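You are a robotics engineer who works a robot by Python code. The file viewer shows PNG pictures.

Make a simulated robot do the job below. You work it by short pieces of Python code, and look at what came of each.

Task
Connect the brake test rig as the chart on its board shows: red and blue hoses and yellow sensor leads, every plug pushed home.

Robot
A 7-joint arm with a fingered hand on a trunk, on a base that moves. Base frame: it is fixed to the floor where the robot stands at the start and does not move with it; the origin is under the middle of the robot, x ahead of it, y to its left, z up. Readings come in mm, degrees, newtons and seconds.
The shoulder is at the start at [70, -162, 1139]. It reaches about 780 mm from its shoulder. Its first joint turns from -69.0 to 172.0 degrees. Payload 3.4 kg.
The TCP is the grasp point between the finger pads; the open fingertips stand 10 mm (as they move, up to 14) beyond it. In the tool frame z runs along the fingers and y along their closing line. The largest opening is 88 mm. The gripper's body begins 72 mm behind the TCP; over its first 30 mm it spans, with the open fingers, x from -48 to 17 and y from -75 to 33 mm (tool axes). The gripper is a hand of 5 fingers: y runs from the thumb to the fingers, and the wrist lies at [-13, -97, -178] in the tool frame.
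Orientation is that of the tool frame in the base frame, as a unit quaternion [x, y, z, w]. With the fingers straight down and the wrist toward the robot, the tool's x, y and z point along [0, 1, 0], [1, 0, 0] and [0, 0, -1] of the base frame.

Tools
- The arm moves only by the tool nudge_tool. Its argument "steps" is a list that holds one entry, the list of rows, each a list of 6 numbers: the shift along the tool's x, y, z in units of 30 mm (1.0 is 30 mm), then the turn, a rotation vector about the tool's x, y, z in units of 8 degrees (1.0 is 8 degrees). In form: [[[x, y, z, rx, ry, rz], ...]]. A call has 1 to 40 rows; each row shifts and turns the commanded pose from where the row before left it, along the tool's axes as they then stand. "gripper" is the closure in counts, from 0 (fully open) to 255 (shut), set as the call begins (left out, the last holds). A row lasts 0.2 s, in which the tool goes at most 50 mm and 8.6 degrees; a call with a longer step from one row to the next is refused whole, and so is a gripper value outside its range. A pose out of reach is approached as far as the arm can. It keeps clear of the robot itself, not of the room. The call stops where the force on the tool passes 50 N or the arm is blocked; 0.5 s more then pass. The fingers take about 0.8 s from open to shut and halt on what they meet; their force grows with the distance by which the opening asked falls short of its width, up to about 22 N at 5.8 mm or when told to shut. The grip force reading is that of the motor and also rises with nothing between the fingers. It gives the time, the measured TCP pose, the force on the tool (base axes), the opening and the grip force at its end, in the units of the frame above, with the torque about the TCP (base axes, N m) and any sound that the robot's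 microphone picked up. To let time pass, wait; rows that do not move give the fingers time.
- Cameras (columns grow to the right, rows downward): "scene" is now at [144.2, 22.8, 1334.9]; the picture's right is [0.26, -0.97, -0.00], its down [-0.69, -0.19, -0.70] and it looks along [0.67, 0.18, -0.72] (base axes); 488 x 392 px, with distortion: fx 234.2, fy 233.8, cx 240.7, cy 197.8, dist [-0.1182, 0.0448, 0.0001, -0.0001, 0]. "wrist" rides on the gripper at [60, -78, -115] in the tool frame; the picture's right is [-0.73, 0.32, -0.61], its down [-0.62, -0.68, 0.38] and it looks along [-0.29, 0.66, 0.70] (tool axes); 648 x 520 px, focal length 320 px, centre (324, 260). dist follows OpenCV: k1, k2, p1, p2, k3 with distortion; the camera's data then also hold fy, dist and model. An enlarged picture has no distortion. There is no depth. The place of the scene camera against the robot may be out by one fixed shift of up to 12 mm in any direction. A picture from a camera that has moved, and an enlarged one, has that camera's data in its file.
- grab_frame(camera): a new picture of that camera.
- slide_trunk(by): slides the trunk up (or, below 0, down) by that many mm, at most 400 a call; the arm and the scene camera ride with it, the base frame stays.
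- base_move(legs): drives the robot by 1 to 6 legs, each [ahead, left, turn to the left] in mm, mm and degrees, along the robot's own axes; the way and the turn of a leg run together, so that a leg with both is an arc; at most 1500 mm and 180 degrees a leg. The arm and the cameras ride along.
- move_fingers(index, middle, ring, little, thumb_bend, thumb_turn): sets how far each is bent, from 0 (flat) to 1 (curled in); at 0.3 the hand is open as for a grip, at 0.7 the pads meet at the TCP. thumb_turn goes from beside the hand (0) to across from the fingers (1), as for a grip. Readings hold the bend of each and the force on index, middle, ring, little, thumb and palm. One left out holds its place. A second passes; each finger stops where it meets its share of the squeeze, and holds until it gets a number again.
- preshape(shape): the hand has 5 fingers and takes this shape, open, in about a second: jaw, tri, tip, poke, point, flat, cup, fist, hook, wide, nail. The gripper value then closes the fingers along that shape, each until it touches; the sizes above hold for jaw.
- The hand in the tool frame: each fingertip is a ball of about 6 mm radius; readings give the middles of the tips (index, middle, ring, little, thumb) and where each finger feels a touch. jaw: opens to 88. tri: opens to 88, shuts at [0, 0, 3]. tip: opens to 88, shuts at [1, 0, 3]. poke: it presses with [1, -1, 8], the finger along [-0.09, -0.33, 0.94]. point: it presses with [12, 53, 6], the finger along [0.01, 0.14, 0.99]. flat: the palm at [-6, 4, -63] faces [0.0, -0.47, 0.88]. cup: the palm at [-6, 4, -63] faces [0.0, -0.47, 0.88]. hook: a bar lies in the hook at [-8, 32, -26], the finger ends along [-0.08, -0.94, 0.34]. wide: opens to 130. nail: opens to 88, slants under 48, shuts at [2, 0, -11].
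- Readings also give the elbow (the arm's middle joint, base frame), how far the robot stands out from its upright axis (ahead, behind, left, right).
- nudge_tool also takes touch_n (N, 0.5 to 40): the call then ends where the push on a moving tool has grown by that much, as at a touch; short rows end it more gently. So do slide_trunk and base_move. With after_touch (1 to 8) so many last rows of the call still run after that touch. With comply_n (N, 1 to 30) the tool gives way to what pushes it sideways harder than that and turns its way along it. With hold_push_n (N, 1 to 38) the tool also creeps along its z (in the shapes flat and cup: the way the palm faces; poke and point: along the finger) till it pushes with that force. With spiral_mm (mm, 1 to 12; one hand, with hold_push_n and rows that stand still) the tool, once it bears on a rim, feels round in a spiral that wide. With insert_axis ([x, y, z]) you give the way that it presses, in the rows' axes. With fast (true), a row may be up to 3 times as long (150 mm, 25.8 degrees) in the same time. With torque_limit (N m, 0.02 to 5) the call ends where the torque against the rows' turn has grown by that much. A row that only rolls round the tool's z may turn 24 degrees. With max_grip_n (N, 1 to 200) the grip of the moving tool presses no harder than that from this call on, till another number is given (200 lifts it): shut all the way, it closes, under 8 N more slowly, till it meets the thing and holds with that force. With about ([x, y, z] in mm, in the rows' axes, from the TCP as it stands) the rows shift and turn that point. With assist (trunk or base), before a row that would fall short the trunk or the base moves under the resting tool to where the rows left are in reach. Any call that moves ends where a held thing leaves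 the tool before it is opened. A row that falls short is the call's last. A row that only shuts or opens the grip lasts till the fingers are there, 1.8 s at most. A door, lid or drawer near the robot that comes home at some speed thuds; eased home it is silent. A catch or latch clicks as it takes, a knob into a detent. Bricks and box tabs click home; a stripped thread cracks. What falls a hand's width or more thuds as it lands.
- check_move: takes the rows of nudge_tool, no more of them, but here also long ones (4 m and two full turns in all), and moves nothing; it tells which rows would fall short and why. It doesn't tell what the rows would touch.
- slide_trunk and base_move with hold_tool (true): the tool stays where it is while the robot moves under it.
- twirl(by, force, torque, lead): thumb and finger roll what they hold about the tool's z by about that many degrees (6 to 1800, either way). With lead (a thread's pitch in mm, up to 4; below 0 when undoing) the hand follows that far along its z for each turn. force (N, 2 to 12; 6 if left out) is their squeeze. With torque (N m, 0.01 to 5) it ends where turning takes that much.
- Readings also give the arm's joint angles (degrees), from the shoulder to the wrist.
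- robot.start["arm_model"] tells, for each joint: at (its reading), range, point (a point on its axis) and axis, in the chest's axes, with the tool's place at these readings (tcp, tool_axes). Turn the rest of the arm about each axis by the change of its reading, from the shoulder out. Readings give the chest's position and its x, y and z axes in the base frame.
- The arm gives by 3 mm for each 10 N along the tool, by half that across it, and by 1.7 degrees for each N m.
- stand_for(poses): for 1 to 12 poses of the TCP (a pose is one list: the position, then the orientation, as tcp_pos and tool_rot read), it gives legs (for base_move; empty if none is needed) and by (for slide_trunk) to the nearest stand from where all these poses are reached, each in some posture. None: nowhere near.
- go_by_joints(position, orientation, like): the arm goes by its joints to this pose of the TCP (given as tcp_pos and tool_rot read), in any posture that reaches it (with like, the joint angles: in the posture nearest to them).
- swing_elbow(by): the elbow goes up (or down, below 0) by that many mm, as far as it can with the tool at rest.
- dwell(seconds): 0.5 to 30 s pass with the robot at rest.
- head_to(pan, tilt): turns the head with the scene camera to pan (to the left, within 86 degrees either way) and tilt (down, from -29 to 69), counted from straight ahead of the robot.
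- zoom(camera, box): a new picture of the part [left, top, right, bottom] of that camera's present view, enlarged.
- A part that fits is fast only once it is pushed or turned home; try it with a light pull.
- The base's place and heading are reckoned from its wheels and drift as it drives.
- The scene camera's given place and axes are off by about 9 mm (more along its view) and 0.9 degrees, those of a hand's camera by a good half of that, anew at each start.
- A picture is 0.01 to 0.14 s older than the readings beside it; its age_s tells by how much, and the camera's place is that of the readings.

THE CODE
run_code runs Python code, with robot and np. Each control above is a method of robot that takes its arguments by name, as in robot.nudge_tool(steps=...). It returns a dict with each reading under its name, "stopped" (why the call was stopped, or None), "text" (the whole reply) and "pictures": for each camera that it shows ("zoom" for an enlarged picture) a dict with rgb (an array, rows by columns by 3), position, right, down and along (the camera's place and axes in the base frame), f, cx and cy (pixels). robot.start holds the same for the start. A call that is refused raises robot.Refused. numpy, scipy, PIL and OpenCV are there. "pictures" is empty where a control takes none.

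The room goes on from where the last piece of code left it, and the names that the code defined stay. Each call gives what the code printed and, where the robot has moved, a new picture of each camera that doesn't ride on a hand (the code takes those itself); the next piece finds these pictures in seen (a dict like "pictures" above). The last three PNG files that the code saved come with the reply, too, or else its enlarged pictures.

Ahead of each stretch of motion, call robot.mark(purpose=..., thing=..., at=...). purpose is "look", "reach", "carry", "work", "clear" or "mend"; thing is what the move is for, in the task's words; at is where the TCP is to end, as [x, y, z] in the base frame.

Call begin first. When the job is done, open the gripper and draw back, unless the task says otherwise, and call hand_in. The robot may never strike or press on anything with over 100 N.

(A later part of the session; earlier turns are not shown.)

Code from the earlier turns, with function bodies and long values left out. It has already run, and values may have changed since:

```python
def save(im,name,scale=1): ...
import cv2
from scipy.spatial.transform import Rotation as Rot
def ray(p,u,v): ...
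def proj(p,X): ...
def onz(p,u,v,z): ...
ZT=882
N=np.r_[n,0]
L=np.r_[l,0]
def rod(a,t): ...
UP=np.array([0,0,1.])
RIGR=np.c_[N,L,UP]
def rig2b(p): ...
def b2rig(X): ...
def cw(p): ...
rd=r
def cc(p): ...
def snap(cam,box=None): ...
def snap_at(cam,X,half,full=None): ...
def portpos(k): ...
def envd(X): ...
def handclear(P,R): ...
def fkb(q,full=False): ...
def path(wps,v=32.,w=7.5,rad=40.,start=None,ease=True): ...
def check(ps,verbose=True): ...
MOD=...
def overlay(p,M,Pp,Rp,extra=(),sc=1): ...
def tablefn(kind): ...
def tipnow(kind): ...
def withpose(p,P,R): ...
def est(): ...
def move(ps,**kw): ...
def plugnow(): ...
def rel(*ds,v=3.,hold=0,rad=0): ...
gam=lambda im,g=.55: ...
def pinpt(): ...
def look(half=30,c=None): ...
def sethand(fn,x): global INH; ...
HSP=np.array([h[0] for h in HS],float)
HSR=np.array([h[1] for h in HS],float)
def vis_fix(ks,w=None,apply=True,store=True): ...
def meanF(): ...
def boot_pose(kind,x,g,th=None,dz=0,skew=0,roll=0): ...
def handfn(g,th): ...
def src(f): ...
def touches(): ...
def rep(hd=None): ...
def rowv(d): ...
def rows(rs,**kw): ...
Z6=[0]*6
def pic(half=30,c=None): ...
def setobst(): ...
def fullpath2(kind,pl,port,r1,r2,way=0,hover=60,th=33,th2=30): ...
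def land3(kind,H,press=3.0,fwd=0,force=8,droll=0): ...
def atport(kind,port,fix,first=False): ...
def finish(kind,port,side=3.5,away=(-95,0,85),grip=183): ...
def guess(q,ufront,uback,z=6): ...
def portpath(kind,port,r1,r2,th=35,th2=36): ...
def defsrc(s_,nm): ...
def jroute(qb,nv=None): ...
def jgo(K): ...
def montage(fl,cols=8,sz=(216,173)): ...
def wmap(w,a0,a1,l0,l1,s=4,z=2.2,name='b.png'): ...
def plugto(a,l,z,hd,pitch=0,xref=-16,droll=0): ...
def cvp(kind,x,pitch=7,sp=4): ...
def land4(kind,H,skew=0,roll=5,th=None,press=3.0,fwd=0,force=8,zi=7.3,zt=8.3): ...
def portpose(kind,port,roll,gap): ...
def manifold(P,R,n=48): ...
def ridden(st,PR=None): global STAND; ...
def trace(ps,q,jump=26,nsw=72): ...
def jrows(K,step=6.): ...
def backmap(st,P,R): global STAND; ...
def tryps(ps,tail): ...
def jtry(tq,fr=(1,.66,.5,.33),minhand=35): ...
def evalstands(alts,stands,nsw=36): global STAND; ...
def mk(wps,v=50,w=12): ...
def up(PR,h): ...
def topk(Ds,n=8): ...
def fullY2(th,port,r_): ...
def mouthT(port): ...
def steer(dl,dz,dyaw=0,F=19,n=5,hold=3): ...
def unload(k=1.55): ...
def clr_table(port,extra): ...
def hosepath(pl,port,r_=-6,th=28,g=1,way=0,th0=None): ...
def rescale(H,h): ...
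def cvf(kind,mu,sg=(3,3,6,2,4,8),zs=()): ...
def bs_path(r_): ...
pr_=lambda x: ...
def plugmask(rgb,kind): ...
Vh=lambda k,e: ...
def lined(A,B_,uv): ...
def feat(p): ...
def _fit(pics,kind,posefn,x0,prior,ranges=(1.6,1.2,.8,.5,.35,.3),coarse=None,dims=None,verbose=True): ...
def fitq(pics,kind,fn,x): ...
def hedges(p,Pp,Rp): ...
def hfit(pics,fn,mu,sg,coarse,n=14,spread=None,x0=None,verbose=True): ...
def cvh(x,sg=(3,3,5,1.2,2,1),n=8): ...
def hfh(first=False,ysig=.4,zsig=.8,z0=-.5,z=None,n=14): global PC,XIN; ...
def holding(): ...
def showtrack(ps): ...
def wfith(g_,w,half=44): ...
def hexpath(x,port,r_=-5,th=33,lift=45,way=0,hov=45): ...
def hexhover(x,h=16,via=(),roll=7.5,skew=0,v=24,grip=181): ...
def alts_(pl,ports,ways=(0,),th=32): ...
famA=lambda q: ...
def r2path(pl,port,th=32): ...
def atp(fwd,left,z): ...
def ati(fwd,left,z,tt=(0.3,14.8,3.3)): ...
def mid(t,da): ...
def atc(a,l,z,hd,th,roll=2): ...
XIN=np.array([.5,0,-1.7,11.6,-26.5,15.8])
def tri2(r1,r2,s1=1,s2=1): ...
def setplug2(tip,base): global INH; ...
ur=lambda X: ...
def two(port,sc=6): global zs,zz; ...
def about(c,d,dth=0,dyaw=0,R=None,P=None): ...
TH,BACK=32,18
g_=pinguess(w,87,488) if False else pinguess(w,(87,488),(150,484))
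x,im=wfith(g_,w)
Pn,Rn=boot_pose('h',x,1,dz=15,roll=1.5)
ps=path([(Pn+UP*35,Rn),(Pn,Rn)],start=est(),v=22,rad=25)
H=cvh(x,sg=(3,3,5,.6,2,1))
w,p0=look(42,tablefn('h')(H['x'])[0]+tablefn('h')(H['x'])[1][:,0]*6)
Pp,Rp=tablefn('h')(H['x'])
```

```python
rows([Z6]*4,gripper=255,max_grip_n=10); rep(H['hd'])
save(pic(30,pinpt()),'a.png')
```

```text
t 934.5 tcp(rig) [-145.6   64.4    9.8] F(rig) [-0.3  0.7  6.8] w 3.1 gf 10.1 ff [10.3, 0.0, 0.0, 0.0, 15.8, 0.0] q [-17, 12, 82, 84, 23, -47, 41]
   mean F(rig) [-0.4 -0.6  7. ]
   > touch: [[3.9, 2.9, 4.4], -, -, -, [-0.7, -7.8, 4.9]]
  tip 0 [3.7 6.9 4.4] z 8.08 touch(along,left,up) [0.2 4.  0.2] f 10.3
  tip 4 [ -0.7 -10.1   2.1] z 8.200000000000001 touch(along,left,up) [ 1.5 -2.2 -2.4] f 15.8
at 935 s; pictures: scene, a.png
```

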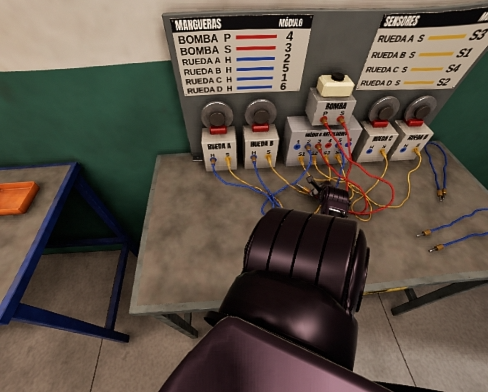

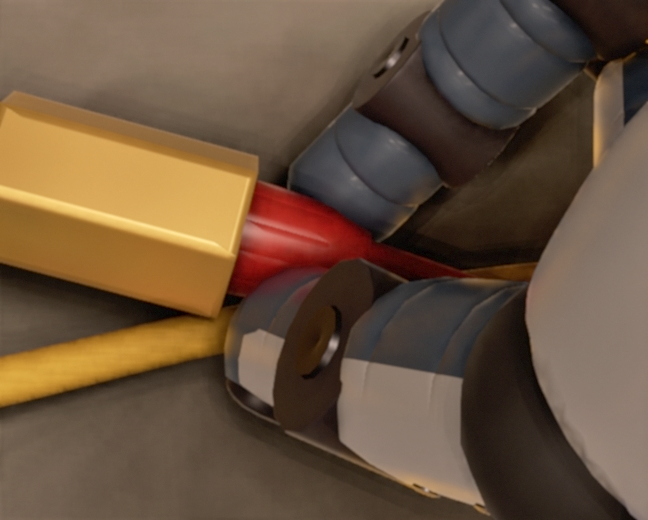

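```python
robot.mark(purpose='carry',thing='red hose plug to port 4',at=(portpos('4')-N*72).tolist())
F=meanF()[2]; rows([rowv((0,0,F/2.6)),rowv((0,0,4)),rowv((0,0,7)),rowv((0,0,6))],max_grip_n=14); rep(H['hd'])
im=hfh(first=True); w=snap('wrist'); save(np.hstack([gam(w['rgb'],.8),im]),'a.png')
```

```text
t 936.2 tcp(rig) [-145.3   63.4   26. ] F(rig) [0.5 0.7 0.1] w 2.4 gf 6.1 ff [6.4, 0.0, 0.1, 0.0, 6.5, 0.0] q [-18, 12, 83, 88, 22, -51, 42]
   > touch: [[2.5, 2.5, 4.3], -, -, -, [0.2, -5.8, 2.9]]
  tip 0 [2.1 7.2 3.7] z 24.53 touch(along,left,up) [ 0.7  4.7 -0.2] f 6.4
  tip 4 [ -0.4 -10.    2.3] z 24.91 touch(along,left,up) [ 0.8 -4.2 -0.3] f 6.5
   75.5 [  1.3   0.3  -0.3  11.5  -8.2 -16.4]
   72.4 [  1.1   0.4  -0.1  10.5  -6.3 -16.6]
   62.4 [  1.    0.2   0.    9.   -2.1 -16.1]
plug axis [0.651 0.745 0.146] centre [-131.1   81.7   26.3] in tool [19.2 -5.5 11.8]
  PC [ 1.2  -1.39  3.42]
at 936 s; pictures: scene, a.png
```

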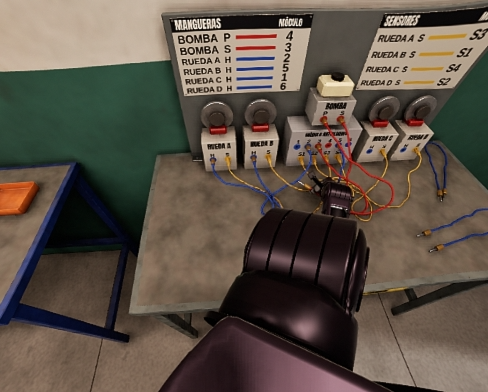

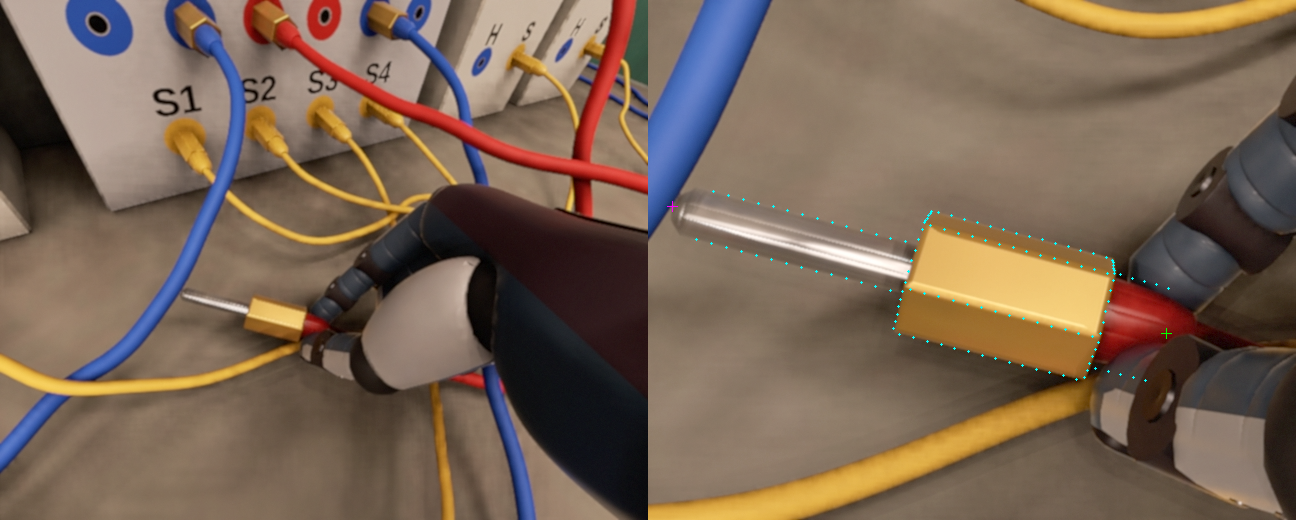

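```python
s=snap('scene'); z=snap_at('scene',pinpt(),60,s)
save(cv2.resize(gam(z['rgb'],.7),None,fx=2,fy=2,interpolation=cv2.INTER_CUBIC),'a.png')
save(pic(22,pinpt()),'b.png')
```

```text
at 936 s; pictures: a.png, b.png
```

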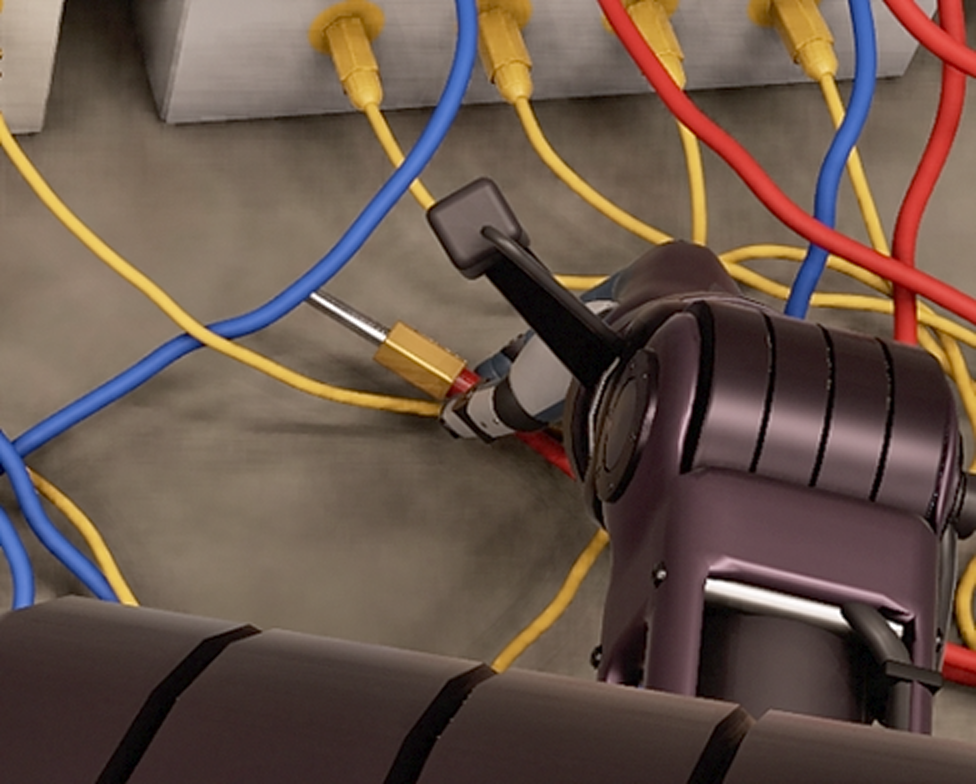

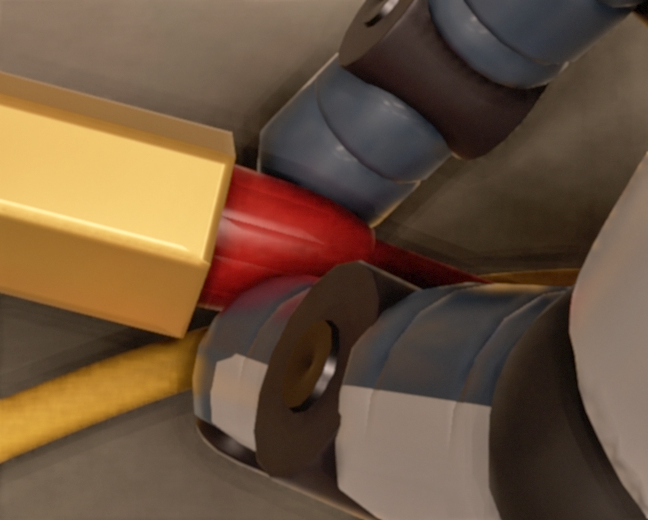

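```python
w=withpose(snap('wrist'),*est())
def tripoly(q1,pts1,q2,poly2):
    poly2=np.array(poly2,float); tt=np.linspace(0,len(poly2)-1,400); dense=np.c_[np.interp(tt,range(len(poly2)),poly2[:,0]),np.interp(tt,range(len(poly2)),poly2[:,1])]; out=[]
    for u,v in pts1:
        o,d=ray(q1,u,v); X=o+np.arange(40,420,.5)[:,None]*d; uv=proj(q2,X); D=np.linalg.norm(uv[:,None]-dense[None],axis=2).min(1); D[b2rig(X)[:,2]<-5]=999; i=D.argmin(); out.append(b2rig(X[i])); print((u,v),out[-1].round(),round(D[i],1))
    return np.array(out)
B2h=tripoly(cw(w),[(235,100),(228,150),(205,215),(183,275),(150,325),(110,365),(50,410)],cc(z),np.array([(466,0),(462,70),(435,140),(385,200),(330,268),(280,305),(200,338),(100,395)])/2)
R3h=tripoly(cw(w),[(350,80),(400,105),(450,122),(500,148),(550,163),(600,173)],cc(z),np.array([(610,0),(650,65),(700,125),(750,175),(800,220),(870,258),(940,290),(976,305)])/2)
print(tipnow('h'))
```

```text
(235, 100) [-89.  75. 101.] 0.0
(228, 150) [-107.   86.   95.] 0.1
(205, 215) [-112.   98.   78.] 0.3
(183, 275) [-120.  110.   62.] 0.1
(150, 325) [-125.  125.   50.] 0.1
(110, 365) [-104.  150.    0.] 0.1
(50, 410) [-136.  156.   45.] 0.2
(350, 80) [-74.  15.  95.] 0.3
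(400, 105) [-101.    9.   95.] 0.3
(450, 122) [-124.    4.   98.] 0.2
(500, 148) [-141.   -7.   94.] 0.1
(550, 163) [-156.  -20.   94.] 0.3
(600, 173) [-169.  -33.   94.] 0.3
[-104.064  112.615   32.309]
at 936 s; pictures: none, as the robot has not moved
```

```python
from scipy.optimize import least_squares
P0,R0=fkb(np.array([-12,15,88,102,-6,-71,61.])); P0=rig2b([-157.,7.8,113.6])
def camat(P,R): return cw(withpose(w,P,R))
def res_(v):
    q_=camat(P0,Rot.from_rotvec(v).as_matrix()@R0); return np.r_[proj(q_,portpos('4'))[0]-[147.5,173],proj(q_,portpos('6'))[0]-[236,141],proj(q_,rig2b([-129.7+41.5*np.cos(.66),76+41.5*np.sin(.66),6.3]))[0]-[88,488]]
r_=least_squares(res_,np.zeros(3)); print(r_.fun.round(1),np.degrees(r_.x).round(1)); qo=camat(P0,Rot.from_rotvec(r_.x).as_matrix()@R0)
B2h=tripoly(cw(w),[(222,55),(235,100),(228,150),(205,215),(183,275)],qo,[(30,250),(45,265),(75,310),(88,370),(82,430),(72,510)])
R3h=tripoly(cw(w),[(300,42),(350,80),(400,105),(450,122),(500,148),(550,163)],qo,[(110,215),(130,228),(170,255),(210,278),(260,295),(300,311),(375,308)])
```

```text
[-0.  -0.4 -0.4  0.6  0.1 -0.2] [-0.3 -0.2  0.5]
(222, 55) [-35.  59.  95.] 0.2
(235, 100) [-112.   84.  112.] 0.1
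(228, 150) [ 5. 48. 22.] 0.1
(205, 215) [-120.   99.   85.] 0.1
(183, 275) [-112.  110.   52.] 13.9
(300, 42) [-37.  19.  98.] 0.0
(350, 80) [-74.  15.  95.] 0.1
(400, 105) [-102.    9.   95.] 0.2
(450, 122) [-124.    4.   98.] 0.1
(500, 148) [-142.   -7.   95.] 0.2
(550, 163) [-155.  -23.   92.] 0.2
at 936 s; pictures: none, as the robot has not moved
```

```python
ps=path([plugto(-143,50,32,28,-8,xref=-19),plugto(-138,42,56,7,-7,xref=-19,droll=-3)],start=est(),v=12,w=5,rad=15)
showtrack(ps)
if check(ps):
    move(ps,gripper=255,max_grip_n=14); rep()
    im=hfh(); w=snap('wrist'); save(np.hstack([gam(w['rgb'],.8),im]),'a.png')
```

```text
margin 26 [[-29, 14, 71, 88, 21, -46, 63], [-13, 11, 83, 91, 3, -55, 62], [30, 17, 113, 93, -26, -47, 34], [33, 18, 112, 92, -39, -45, 47]]
11 rows; hand clearance 26.8 | every row is in reach
meas-plan [-0.   0.4 -0.2] 0.27 t 938.8 tcp(rig) [-143.    41.2   57.1] F(rig) [ 0.1  0.9 -0.5] w 2.4 gf 6.1 ff [6.1, 0.0, 0.0, 0.1, 6.5, 0.0] q [8, 12, 89, 93, -32, -63, 76]
   > touch: [[1.9, 3.6, 4.6], -, -, -, [1.4, -6.4, 3.3]]
  tip 0 [2.1 7.2 3.7] z 56.58 touch(along,left,up) [ 0.6  3.5 -1. ] f 6.1
  tip 4 [ -0.4 -10.    2.3] z 55.97 touch(along,left,up) [ 1.8 -3.7  0.2] f 6.5
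   77.6 [  1.6   0.1  -0.7  15.2 -11.8 -17.8]
   69.8 [  1.4   0.2  -0.3  14.5 -10.6 -17.8]
   66.7 [  1.3   0.2  -0.4  13.5  -9.  -17.9]
plug axis [0.965 0.187 0.184] centre [-119.2   45.5   58.1] in tool [19.6 -6.2 11.2]
  PC [ 1.33 -1.29  3.57]
at 939 s; pictures: scene, a.png
```

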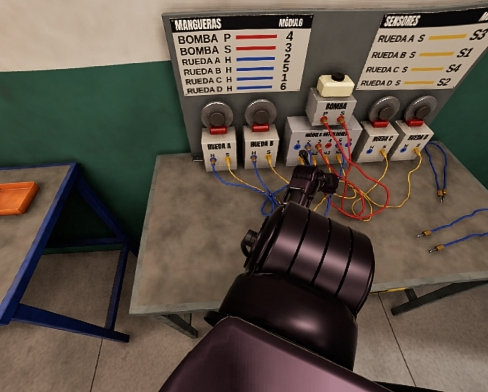

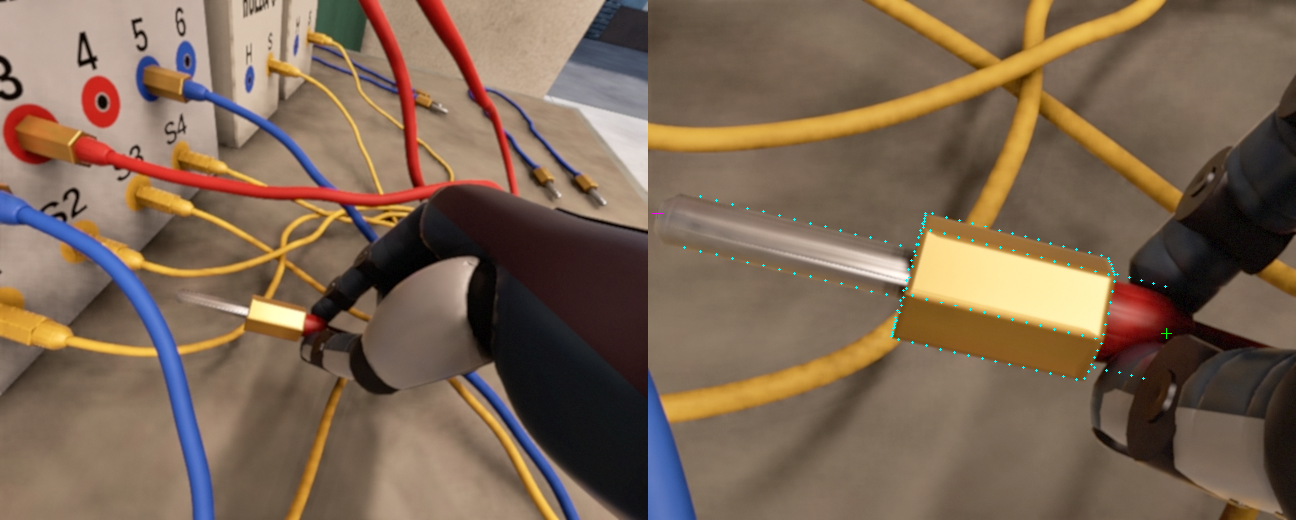

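```python
ps=path([plugto(-124,40,100,6,-10,xref=-20),plugto(-106,30,124,5,-10,xref=-20,droll=-2)],start=est(),v=14,w=5,rad=20)
showtrack(ps)
if check(ps):
    move(ps); rep()
    im=hfh(); w=snap('wrist'); save(np.hstack([gam(w['rgb'],.8),im]),'a.png')
```

```text
margin 35 [[34, 18, 111, 93, -41, -45, 47], [41, 21, 112, 94, -47, -44, 46], [45, 25, 109, 92, -56, -45, 49], [46, 26, 108, 91, -57, -45, 50]]
8 rows; hand clearance 59.5 | every row is in reach
meas-plan [-0.8  0.4 -0.9] 0.33 t 941.5 tcp(rig) [-110.3   29.2  125.4] F(rig) [ 0.1 -1.6 -0.2] w 2.4 gf 6.5 ff [6.1, 0.1, 0.1, 0.0, 6.5, 0.1] q [19, 22, 91, 92, -45, -68, 71]
   > touch: [[1.1, 2.6, 4.3], -, -, -, [0.1, -6.3, 3.4]]
  tip 0 [2.1 7.2 3.7] z 124.95 touch(along,left,up) [ 0.3  4.6 -1.3] f 6.1
  tip 4 [  0.1 -10.9   2.6] z 123.75 touch(along,left,up) [-0.4 -4.6 -0.4] f 6.5
   63.5 [  1.1  -0.1  -0.5   5.6 -17.2 -14.5]
   49.6 [  0.5   0.1  -0.2   2.9 -12.8 -14.5]
   35.5 [ -1.6   0.   -0.6   1.7 -10.8 -14.5]
plug axis [ 0.959 -0.065  0.274] centre [-88.1  29.3 127.9] in tool [20.  -3.2  9.4]
  PC [ 1.04 -1.48  3.6 ]
at 942 s; pictures: scene, a.png
```

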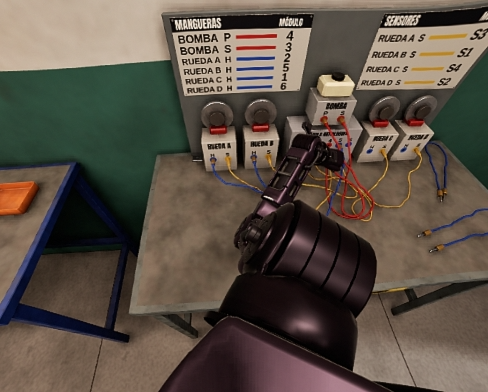

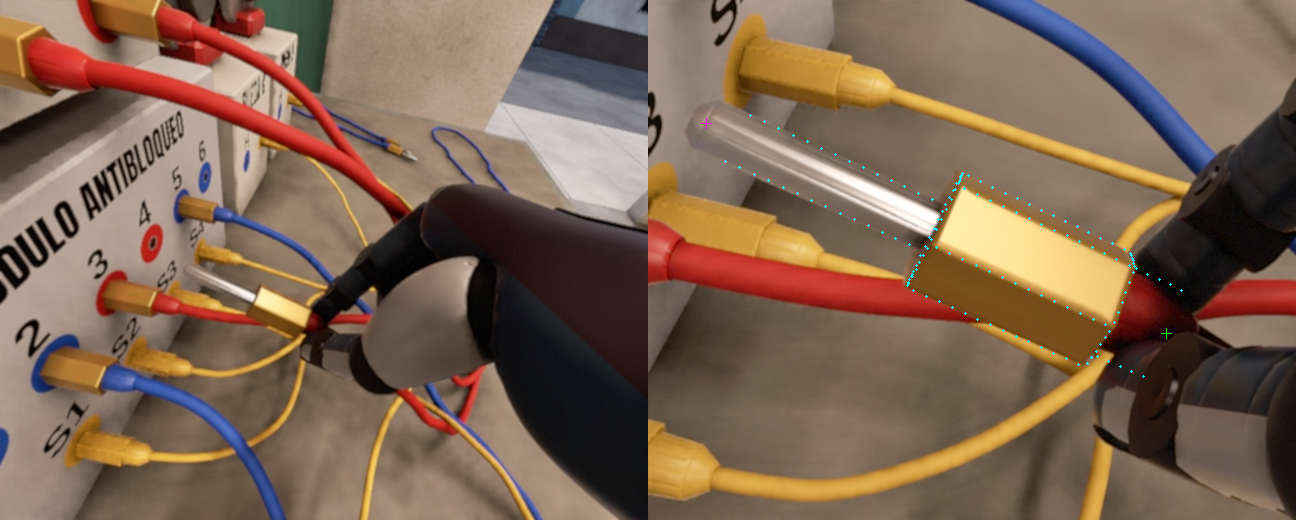

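```python
x1=XIN.copy(); x1[4]=-23; x1[3]=7; x2=x1.copy(); x2[4]=-28; x2[3]=9
w,im=hfm([x1,x2],sg=(2.5,.5,.8,12,14,10),fix=['4','6']); save(im,'a.png')
for yaw in (0,4):
  for pit in (-4,-10):
    for ro in (-14,-8):
        Pn,Rn=aimtip('4',13,yaw,pit,ro); cam=b2rig(Pn+Rn@np.array([60,-78,-115.]))
        print(yaw,pit,ro,'th',np.degrees(np.arctan2(Rn[:,2]@N,-Rn[:,2]@UP)).round(),'clear',[round(handclear(Pn+N*d,Rn)) for d in (0,23,30)],'cam',cam.round(),b2rig(Pn).round())
```

```text
64.0 [  2.3   0.5  -1.7   6.7 -18.5 -13.2]
   63.8 [  2.3   0.4  -1.7   6.8 -18.5 -15.2]
  hole 4 off(l,z) [0.49 0.5 ] r 3.63 39
  hole 6 off(l,z) [1.11 0.42] r 3.6 40
  fix [-0.56  0.17  0.37]
plug axis [ 0.954 -0.045  0.295] centre [-88.7  28.8 127.5] in tool [19.7 -2.6 10.2]
  dt 1.43
0 -4 -14 th 18.0 clear [20, 5, 5] cam [-45.  84. 205.] [-76. -19.  99.]
0 -4 -8 th 17.0 clear [21, 3, 3] cam [-45.  72. 215.] [-76. -20.  99.]
0 -10 -14 th 24.0 clear [21, 6, 5] cam [-57.  85. 199.] [-76. -21.  92.]
0 -10 -8 th 24.0 clear [22, 6, 6] cam [-57.  74. 210.] [-76. -20.  92.]
4 -4 -14 th 19.0 clear [23, 8, 8] cam [-52.  82. 205.] [-76. -24.  99.]
4 -4 -8 th 18.0 clear [22, 6, 2] cam [-51.  70. 215.] [-76. -24.  99.]
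4 -10 -14 th 25.0 clear [23, 6, 6] cam [-64.  81. 199.] [-76. -25.  92.]
4 -10 -8 th 24.0 clear [22, 6, 5] cam [-63.  70. 210.] [-76. -24.  92.]
at 942 s; pictures: a.png
```

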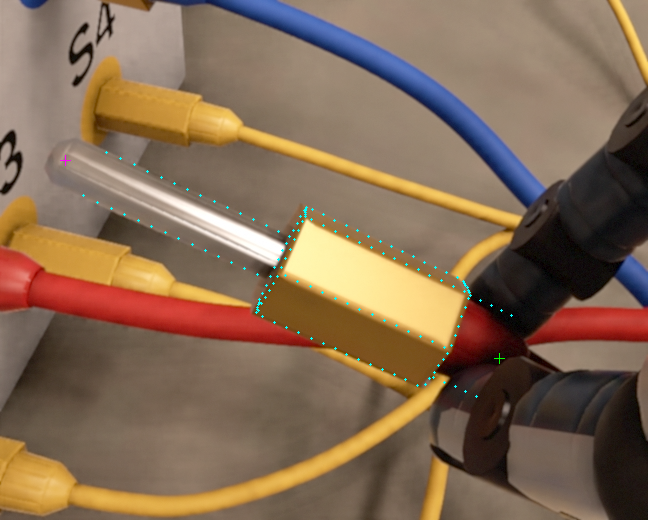

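```python
st=[np.array([1.5,0,-.6,y_,p_,r_]) for y_,p_ in ((9,-24),(12,-30)) for r_ in (-35,-20,-5,10)]
w,im=hfm(st,sg=(2.5,.6,1.,12,14,20),ranges=(1.4,.9,.6,.4,.3)); save(im,'a.png')
```

```text
65.4 [  2.4   0.4  -1.5   7.2 -18.9 -12.4]
   64.8 [  2.3   0.5  -1.8   6.7 -18.5 -15.1]
   63.8 [  2.3   0.4  -1.8   6.7 -18.6 -15.2]
plug axis [ 0.953 -0.036  0.301] centre [-88.6  29.  127.7] in tool [19.9 -2.7 10. ]
  dt 0.64
at 942 s; pictures: a.png
```

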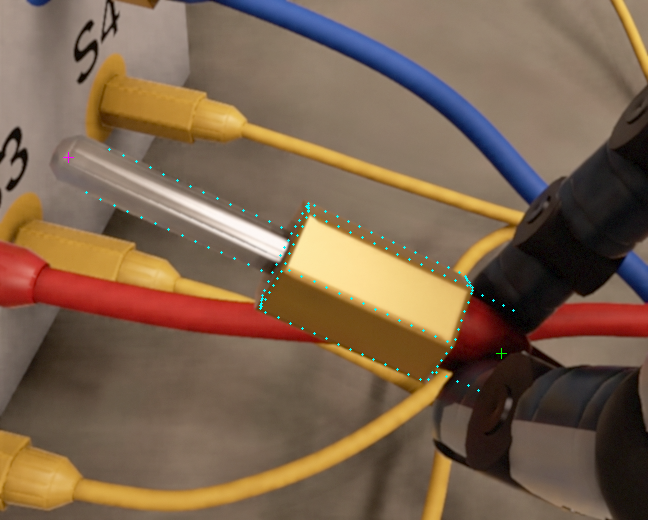

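```python
XIN[4]=-21; XIN[3]=8; sethand(handfn(1,TH)(*est()),XIN)
E_=aimtip('4',15,3,-6,-12)
ps=path([plugto(-94,-14,121,3,-10,xref=-20,droll=-6),E_],start=est(),v=11,w=4,rad=20)
robot.mark(purpose='carry',thing='red hose plug to port 4',at=E_[0].tolist())
showtrack(ps)
if check(ps+[(E_[0]+N*30,E_[1])]):
    move(ps); rep()
    w,im=hfm([XIN,XIN+[0,0,0,-4,-5,0],XIN+[0,0,0,-5,3,10]],sg=(2.5,.6,1.,12,14,20),fix=['4','6']); print((tipnow('h')-b2rig(portpos('4'))).round(1))
    save(np.hstack([gam(w['rgb'],.8),im]),'a.png')
```

```text
plug axis [ 0.942 -0.02   0.335] centre [-88.8  29.3 128.3] in tool [20.  -2.9  9.3]
margin 37 [[49, 28, 110, 91, -59, -41, 47], [46, 32, 110, 83, -65, -41, 48], [41, 36, 110, 72, -74, -41, 56], [38, 39, 110, 64, -78, -42, 63]]
11 rows; hand clearance 7.6 | every row is in reach
meas-plan [-1.3 -0.7 -0.2] 0.53 t 944.0 tcp(rig) [-79.4 -23.5  96.6] F(rig) [0.3 3.2 1.2] w 1.5 gf 13.9 ff [11.8, 0.0, 0.0, 0.0, 10.6, 0.0] q [14, 34, 89, 66, -52, -63, 74]
   > touch: [[2.0, 3.1, 3.8], -, -, -, [0.8, -6.7, 2.4]]
  tip 0 [0.5 5.4 3.6] z 95.38 touch(along,left,up) [ 1.7  2.2 -0.2] f 11.8
  tip 4 [  0.1 -10.9   2.6] z 92.72 touch(along,left,up) [ 0.2 -4.1  1.3] f 10.6
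   74.5 [  4.1   0.5  -2.4   0.3 -22.2  -9.1]
   73.6 [  4.4   0.5  -3.3   0.3 -23.3  -4.1]
   73.5 [  4.3   0.2  -3.1   0.4 -22.6 -11.8]
  hole 4 off(l,z) [-1.28 -1.42] r 3.73 43
  hole 6 off(l,z) [-2.   -1.53] r 3.66 38
  fix [0.45 0.38 0.49]
plug axis [ 0.987 -0.053  0.153] centre [-55.4 -25.4  93.8] in tool [21.3 -0.6 10.7]
  dt 1.34
[-14.5  -7.6   2. ]
at 944 s; pictures: scene, a.png
```

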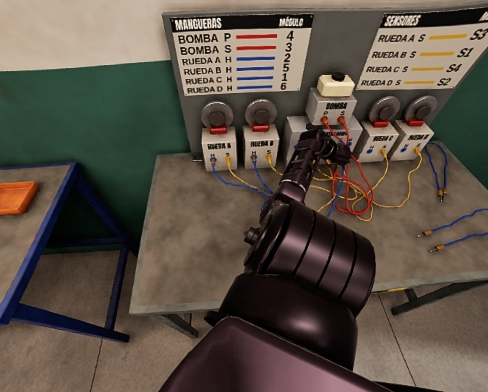

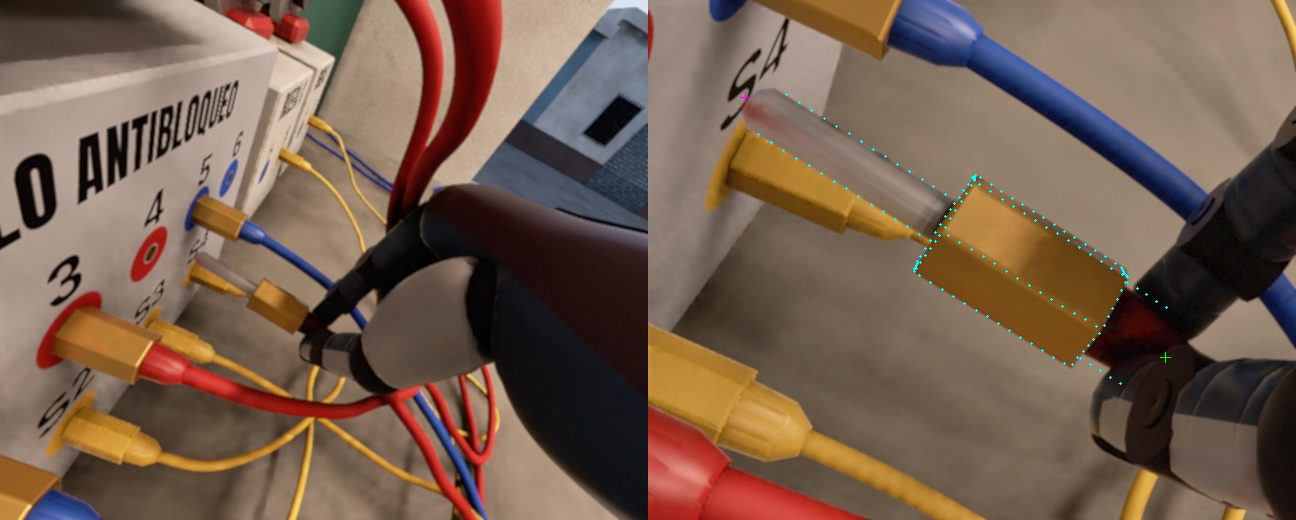

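```python
print(XIN)
fn=handfn(1,TH)(*est()); T=touches(); PC=(np.array(T[0])+np.array(T[4]))/2; print(PC)
def hf2(z0=0,zs_=.8,x0=None,n=10):
    global XIN,PC
    T=touches(); ft=np.array(rd['fingertips']); PC=(np.array(T[0])+np.array(T[4]))/2*.5+.5*((ft[0]+ft[4])/2+[0,.6,0]); fn=handfn(1,TH)(*est())
    Pp,Rp=plugnow(); w,z=look(42,Pp+Rp[:,0]*8); mu=XIN.copy() if x0 is None else np.array(x0,float); mu[1:3]=[0,z0]
    XIN=hfit([z],fn,mu,[3,.6,zs_,8,9,8],(2,.6,1,6,6,0),n=n,spread=[.8,.3,.5,2.5,3.5,5]); sethand(fn,XIN)
    return w,gam(overlay(z,MOD['h'],*plugnow(),extra=[pinpt()]),.65)
w,im=hf2(); print((tipnow('h')-b2rig(portpos('4'))).round(1))
s=snap('scene'); zs=snap_at('scene',portpos('4')-N*20,40,s)
save(im,'a.png'); save(gam(overlay(zs,MOD['h'],*plugnow(),extra=[portpos('4')],sc=2),.7),'b.png')
```

```text
[  4.141   0.532  -2.404   0.27  -22.208  -9.139]
[ 1.4 -1.8  3.1]
   66.7 [  2.7   0.2  -0.2  -2.4 -18.   -6.6]
   64.9 [  2.9   0.1  -0.1  -1.6 -19.3  -6.5]
   63.4 [  2.8  -0.   -0.4  -2.1 -17.8 -10.1]
plug axis [ 0.99  -0.112  0.091] centre [-55.6 -24.3  95. ] in tool [21.5 -1.4  9.3]
[-14.5  -9.    0.7]
at 944 s; pictures: a.png, b.png
```

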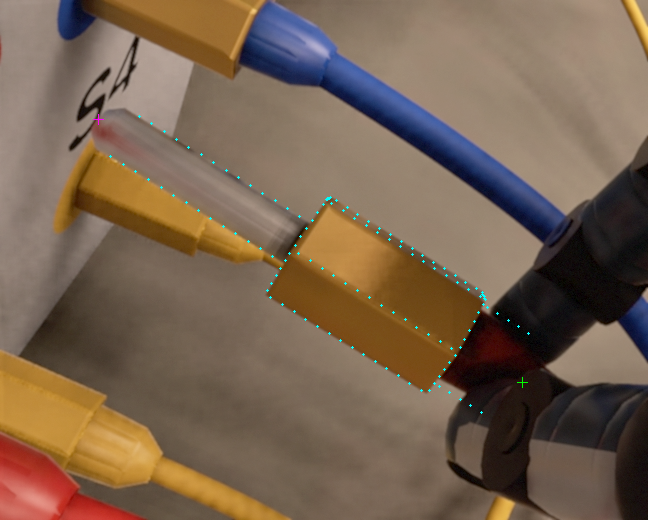

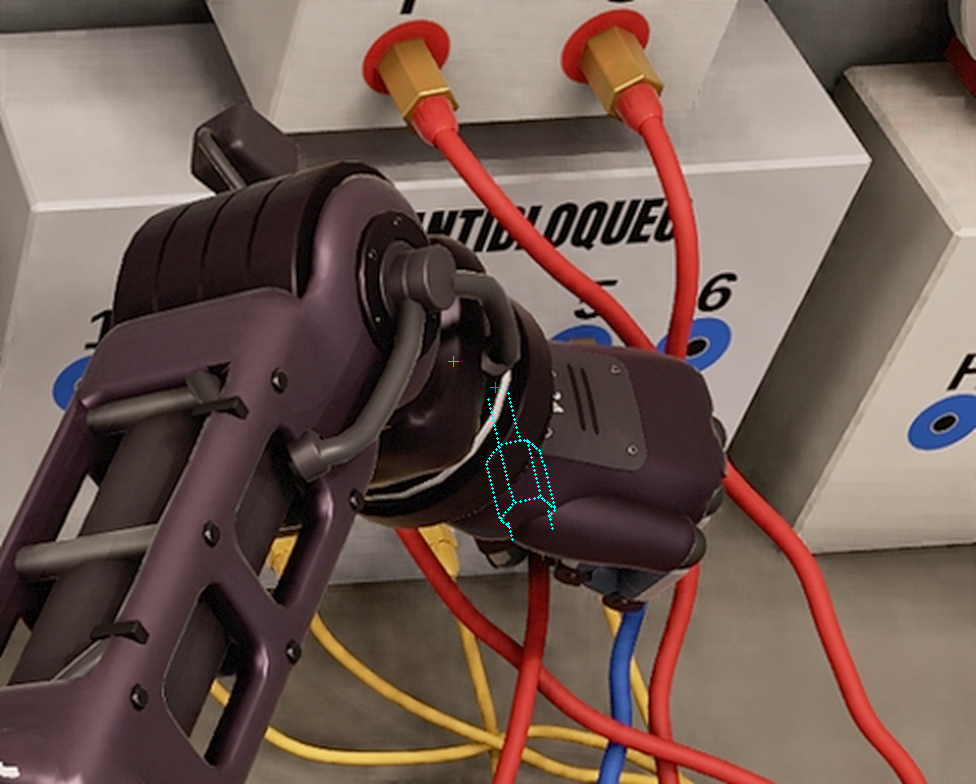

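```python
Pp,Rp=plugnow(); tipb=Pp+Rp[:,0]*41.5; pb=Pp+Rp[:,0]*11.9
setplug2(tipb+RIGR@np.array([0,.7,.65]),pb+RIGR@np.array([0,-.2,-.2]))
Pn,Rn=aimtip('4',4.5,2,-5)
ps=path([(Pn,Rn)],start=est(),v=5,w=3)
if check(ps+[(Pn+N*20,Rn)]):
    move(ps,touch_n=3); rep()
    w=withpose(snap('wrist'),*est()); vis_fix(['4','6'],w,store=False)
    w,im=hf2(z0=-.5,zs_=1.); print((tipnow('h')-b2rig(portpos('4'))).round(1))
    w,zz=look(16,portpos('4')-N*6); save(np.hstack([im,gam(overlay(zz,MOD['h'],*plugnow(),extra=[portpos('4')]),.7)]),'a.png')
```

```text
yaw -4.7 nose-up 6.9
5 rows; hand clearance 8.1 | every row is in reach
meas-plan [ 0.8 -1.7 -1.3] 0.21 t 945.1 tcp(rig) [-68.5 -23.7  96.1] F(rig) [-2.   1.4 -1.1] w 0.6 gf 14.1 ff [11.9, 0.0, 0.0, 0.0, 10.7, 0.0] q [12, 35, 89, 65, -47, -61, 68]
   > touch: [[1.4, 2.2, 4.6], -, -, -, [0.8, -6.9, 2.5]]
  tip 0 [1.3 5.7 3.7] z 95.84 touch(along,left,up) [ 0.3  3.3 -1.6] f 11.9
  tip 4 [  0.1 -10.9   2.6] z 93.0 touch(along,left,up) [ 0.8 -3.8  1.1] f 10.7
  hole 4 off(l,z) [-0.38  0.3 ] r 3.68 46
  hole 6 off(l,z) [0.03 0.41] r 3.57 31
  fix [-0.09  0.48 -0.14]
   70.8 [  2.8   0.   -0.1  -2.1 -18.3  -7.1]
   68.7 [  2.9   0.1  -0.4  -2.1 -18.6  -4.7]
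   67.6 [  2.9   0.   -0.6  -2.2 -18.7 -10.8]
plug axis [0.998 0.007 0.061] centre [-45.2 -21.6  93.8] in tool [21.6 -1.5  9.4]
[-3.8 -1.3 -1.8]
at 945 s; pictures: scene, a.png
```

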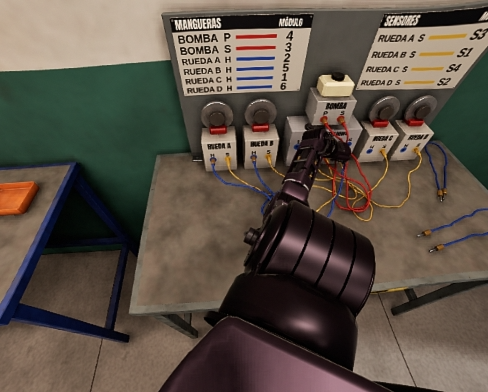

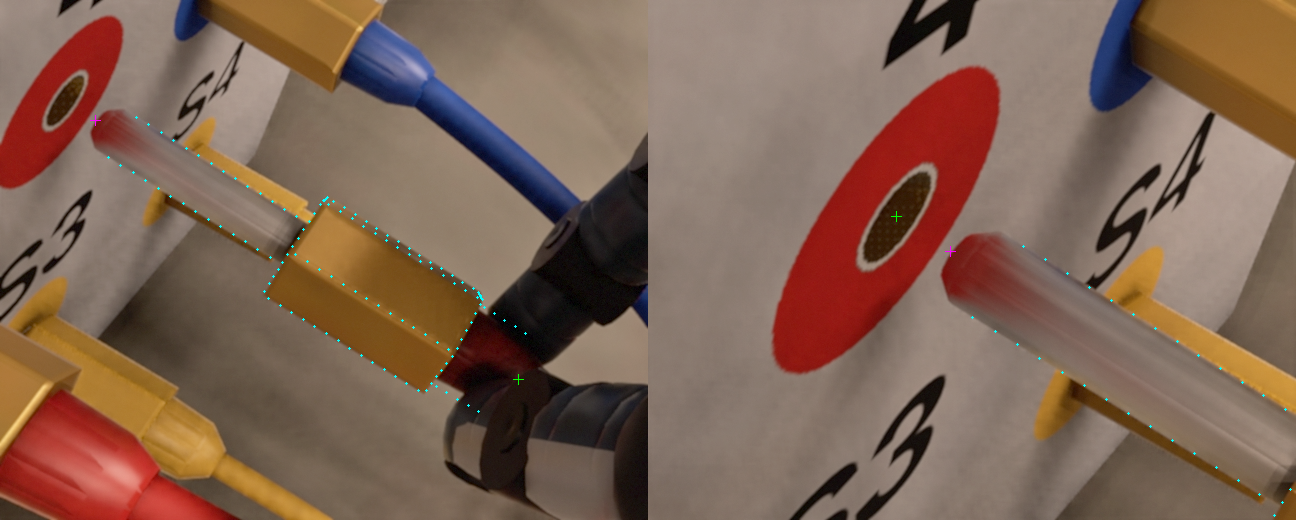

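```python
ps=rel((1.5,.8,1.1),(7,.8,1.1),(10,1.,2.2),(15,1.4,3.4),v=1.6)
robot.mark(purpose='work',thing='red hose plug into port 4',at=ps[-1][0].tolist())
if check(ps): move(ps,touch_n=3.5); rep()
w,zz=look(34,portpos('4')-N*22); save(gam(overlay(zz,MOD['h'],*plugnow(),extra=[portpos('4')]),.7),'a.png'); print((tipnow('h')-b2rig(portpos('4'))).round(1))
```

```text
10 rows; hand clearance 8.6 | every row is in reach
meas-plan [-1.4 -0.5  0.5] 0.16 t 947.4 tcp(rig) [-54.6 -21.3 100.8] F(rig) [-3.8  1.   0.1] w 0.6 gf 13.6 ff [11.9, 0.0, 0.1, 0.1, 11.0, 0.0] q [13, 38, 88, 60, -49, -60, 70]
   > touch: [[1.6, 1.6, 4.0], -, -, -, [0.7, -6.9, 3.2]]
  tip 0 [1.3 5.7 3.7] z 99.48 touch(along,left,up) [ 0.3  4.  -1.1] f 11.9
  tip 4 [  0.1 -10.9   2.6] z 96.67999999999999 touch(along,left,up) [ 0.9 -4.   0.4] f 11.0
[10.  -0.4  2. ]
at 947 s; pictures: scene, a.png
```

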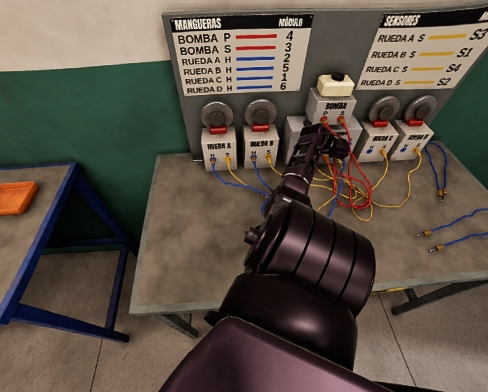

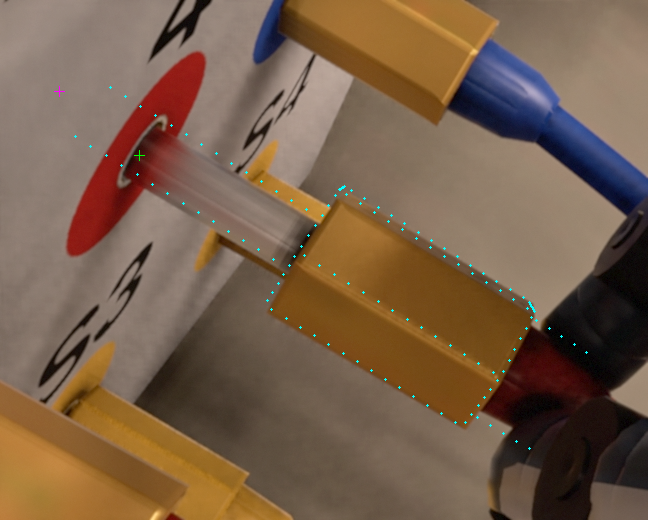

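```python
xs=np.array([9.5,0,-2,-19,0,0.]); xs,im=sockfit('4',xs,n=8); save(im,'a.png'); onaxis('4',0)
P,R=est()
for d in (0,8,15,22):
    dd=envd(b2rig(P+N*d+HSP@R.T))-HSR; print(d,dd.min().round(1),dd.argmin(),dd[17:].min().round(1))
print(mouthT('4'))
```

```text
66.0 [  9.7   4.6  -6.6 -25.4  -0.1   0.4]
   66.0 [  9.7   4.6  -6.6 -25.4  -0.1   0.4]
   60.0 [  9.7   0.7  -1.8 -24.5  -0.2   0. ]
boot [-49.3 -24.   92.7] boot-pinch [ 4.  -3.8 -4.6]
pinch [-53.3 -20.8  97.4] off axis [-0.8 -0.7] theta 17.6 yaw 1.6
0 9.5 6 20.0
8 8.6 6 16.2
15 8.6 6 15.1
22 6.8 2 15.1
(array([   9., -111., -126.]), array([  12., -107.,  -60.]), array([-3.756,  1.048,  0.1  ]))
at 947 s; pictures: a.png
```

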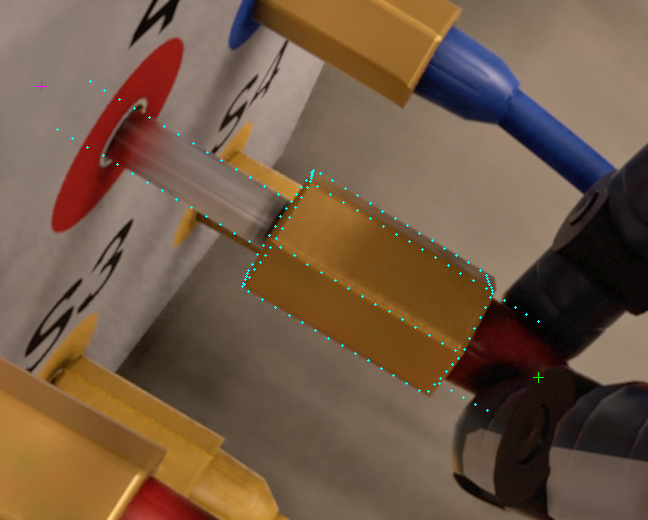

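```python
def spin(d,deg,P=None,R=None):
    if P is None: P,R=est()
    ft=np.array(rd['fingertips']); c=P+R@((ft[0]+ft[4])/2); ax=R@(ft[0]-ft[4]); ax=ax/np.linalg.norm(ax); ax=ax*np.sign(-(ax@L)); D=rod(ax,np.radians(deg)); return c+RIGR@np.array(d,float)+D@(P-c),D@R
A1=spin((5,.5,.4),2); A2=spin((9,.7,.5),9)
print(np.degrees(np.arctan2(A2[1][:,2]@N,-A2[1][:,2]@UP)))
ps=path([A1,A2],start=est(),v=1.8,w=2.2,rad=0,ease=False)
if check(ps+[(A2[0]+N*14,A2[1])]): move(ps,touch_n=7); rep()
xs=np.array([16,0.5,-1.5,-24,0,0.]); w=withpose(snap('wrist'),*est()); vis_fix(['6'],w,store=False); xs,im=sockfit('4',xs,n=8,sg=(6,2,2,30,.5,.5)); save(im,'a.png'); onaxis('4',0); print(mouthT('4'))
```

```text
26.571863541664715
7 rows; hand clearance 8.2 | every row is in reach
meas-plan [-1.1  0.   1.1] 0.14 t 949.2 tcp(rig) [-47.3 -21.7 101.7] F(rig) [-6.9  1.4  1.5] w 0.5 gf 14.6 ff [12.6, 0.0, 0.1, 0.0, 11.4, 0.1] q [12, 35, 90, 64, -44, -53, 71]
   > touch: [[1.5, 3.4, 4.2], -, -, -, [-0.1, -7.5, 2.8]]
  tip 0 [0.4 5.9 3.8] z 100.56 touch(along,left,up) [ 1.1  2.5 -0.4] f 12.6
  tip 4 [ -1.  -10.1   2.9] z 97.64 touch(along,left,up) [ 0.8 -2.4  1. ] f 11.4
  hole 6 off(l,z) [-0.8   0.27] r 3.58 29
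  fix [ 0.1   0.36 -0.53]
   69.1 [ 17.1   0.3  -1.5 -24.1  -0.2  -0.1]
   69.1 [ 17.1   0.3  -1.5 -24.1  -0.2  -0.1]
   69.1 [ 17.1   0.3  -1.5 -24.1  -0.2  -0.1]
boot [-42.3 -20.4  96.9] boot-pinch [ 3.6 -0.6 -0.9]
pinch [-46.  -20.3  97.9] off axis [-0.4 -0.2] theta 26.6 yaw 1.4
(array([  -0.,   -5., -145.]), array([  6., -54., -70.]), array([-6.877,  1.4  ,  1.5  ]))
at 949 s; pictures: scene, a.png
```

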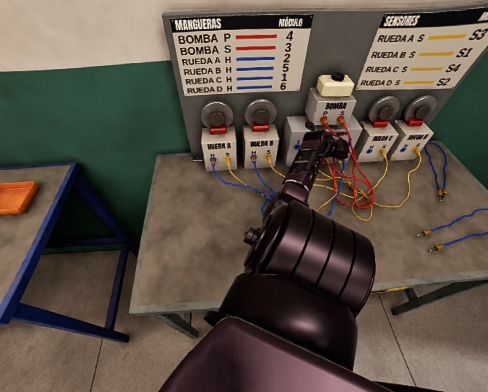

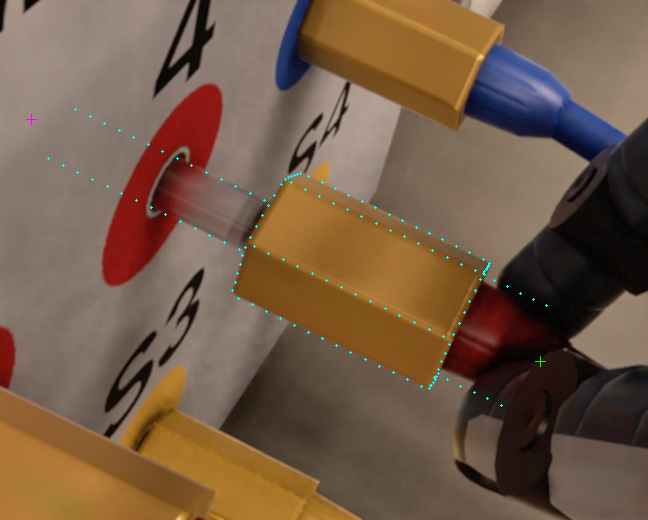

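```python
robot.mark(purpose='work',thing='push the red hose plug home in port 4',at=(portpos('4')-N*32).tolist())
h=steer(1.4,0,0,F=17,n=3,hold=5); print(h,mouthT('4'))
if not h:
    T,_,Fm=mouthT('4'); h=steer(np.clip(-(T[2]+70)/85,-1,1.2),np.clip(T[1]/120,-1,1),0,F=17,n=3,hold=5); print(h,mouthT('4'))
save(pic(30,portpos('4')-N*15),'a.png')
```

```text
t 951.0 tcp(rig) [-42.7 -21.2 101.3] F(rig) [-13.6  -1.    1.6] w 0.9 gf 14.4 ff [16.1, 0.0, 0.1, 0.0, 12.8, 0.0] q [13, 36, 90, 62, -45, -53, 73]
   mean F(rig) [-11.7  -0.3   1.5]
   > touch: [[1.6, 3.6, 3.6], -, -, -, [-1.7, -6.0, 3.2]]
  tip 0 [0.4 5.9 3.8] z 99.86 touch(along,left,up) [0.9 2.4 0.2] f 16.1
  tip 4 [-3.2 -9.7  1.6] z 97.22 touch(along,left,up) [ 2.1 -3.7 -0. ] f 12.8
False (array([-22., -49., -71.]), array([-22., -77., -70.]), array([-11.725,  -0.309,   1.47 ]))
t 952.8 tcp(rig) [-39.6 -20.4 103.1] F(rig) [-14.5   0.5   3.2] w 0.8 gf 13.3 ff [16.7, 0.1, 0.0, 0.0, 13.9, 0.0] q [13, 37, 90, 61, -46, -53, 73]
   mean F(rig) [-14.5   0.1   2. ]
   > touch: [[1.0, 3.7, 3.2], -, -, -, [-3.2, -5.7, 3.7]]
  tip 0 [1.1 6.3 4.6] z 101.11 touch(along,left,up) [-0.8  2.8  0.7] f 16.7
  tip 4 [-5.  -9.7  1.7] z 97.95 touch(along,left,up) [ 2.6 -4.1 -0.2] f 13.9
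False (array([ -24.,  -30., -127.]), array([ -23.,  -45., -120.]), array([-14.505,   0.072,   2.05 ]))
at 953 s; pictures: scene, a.png
```

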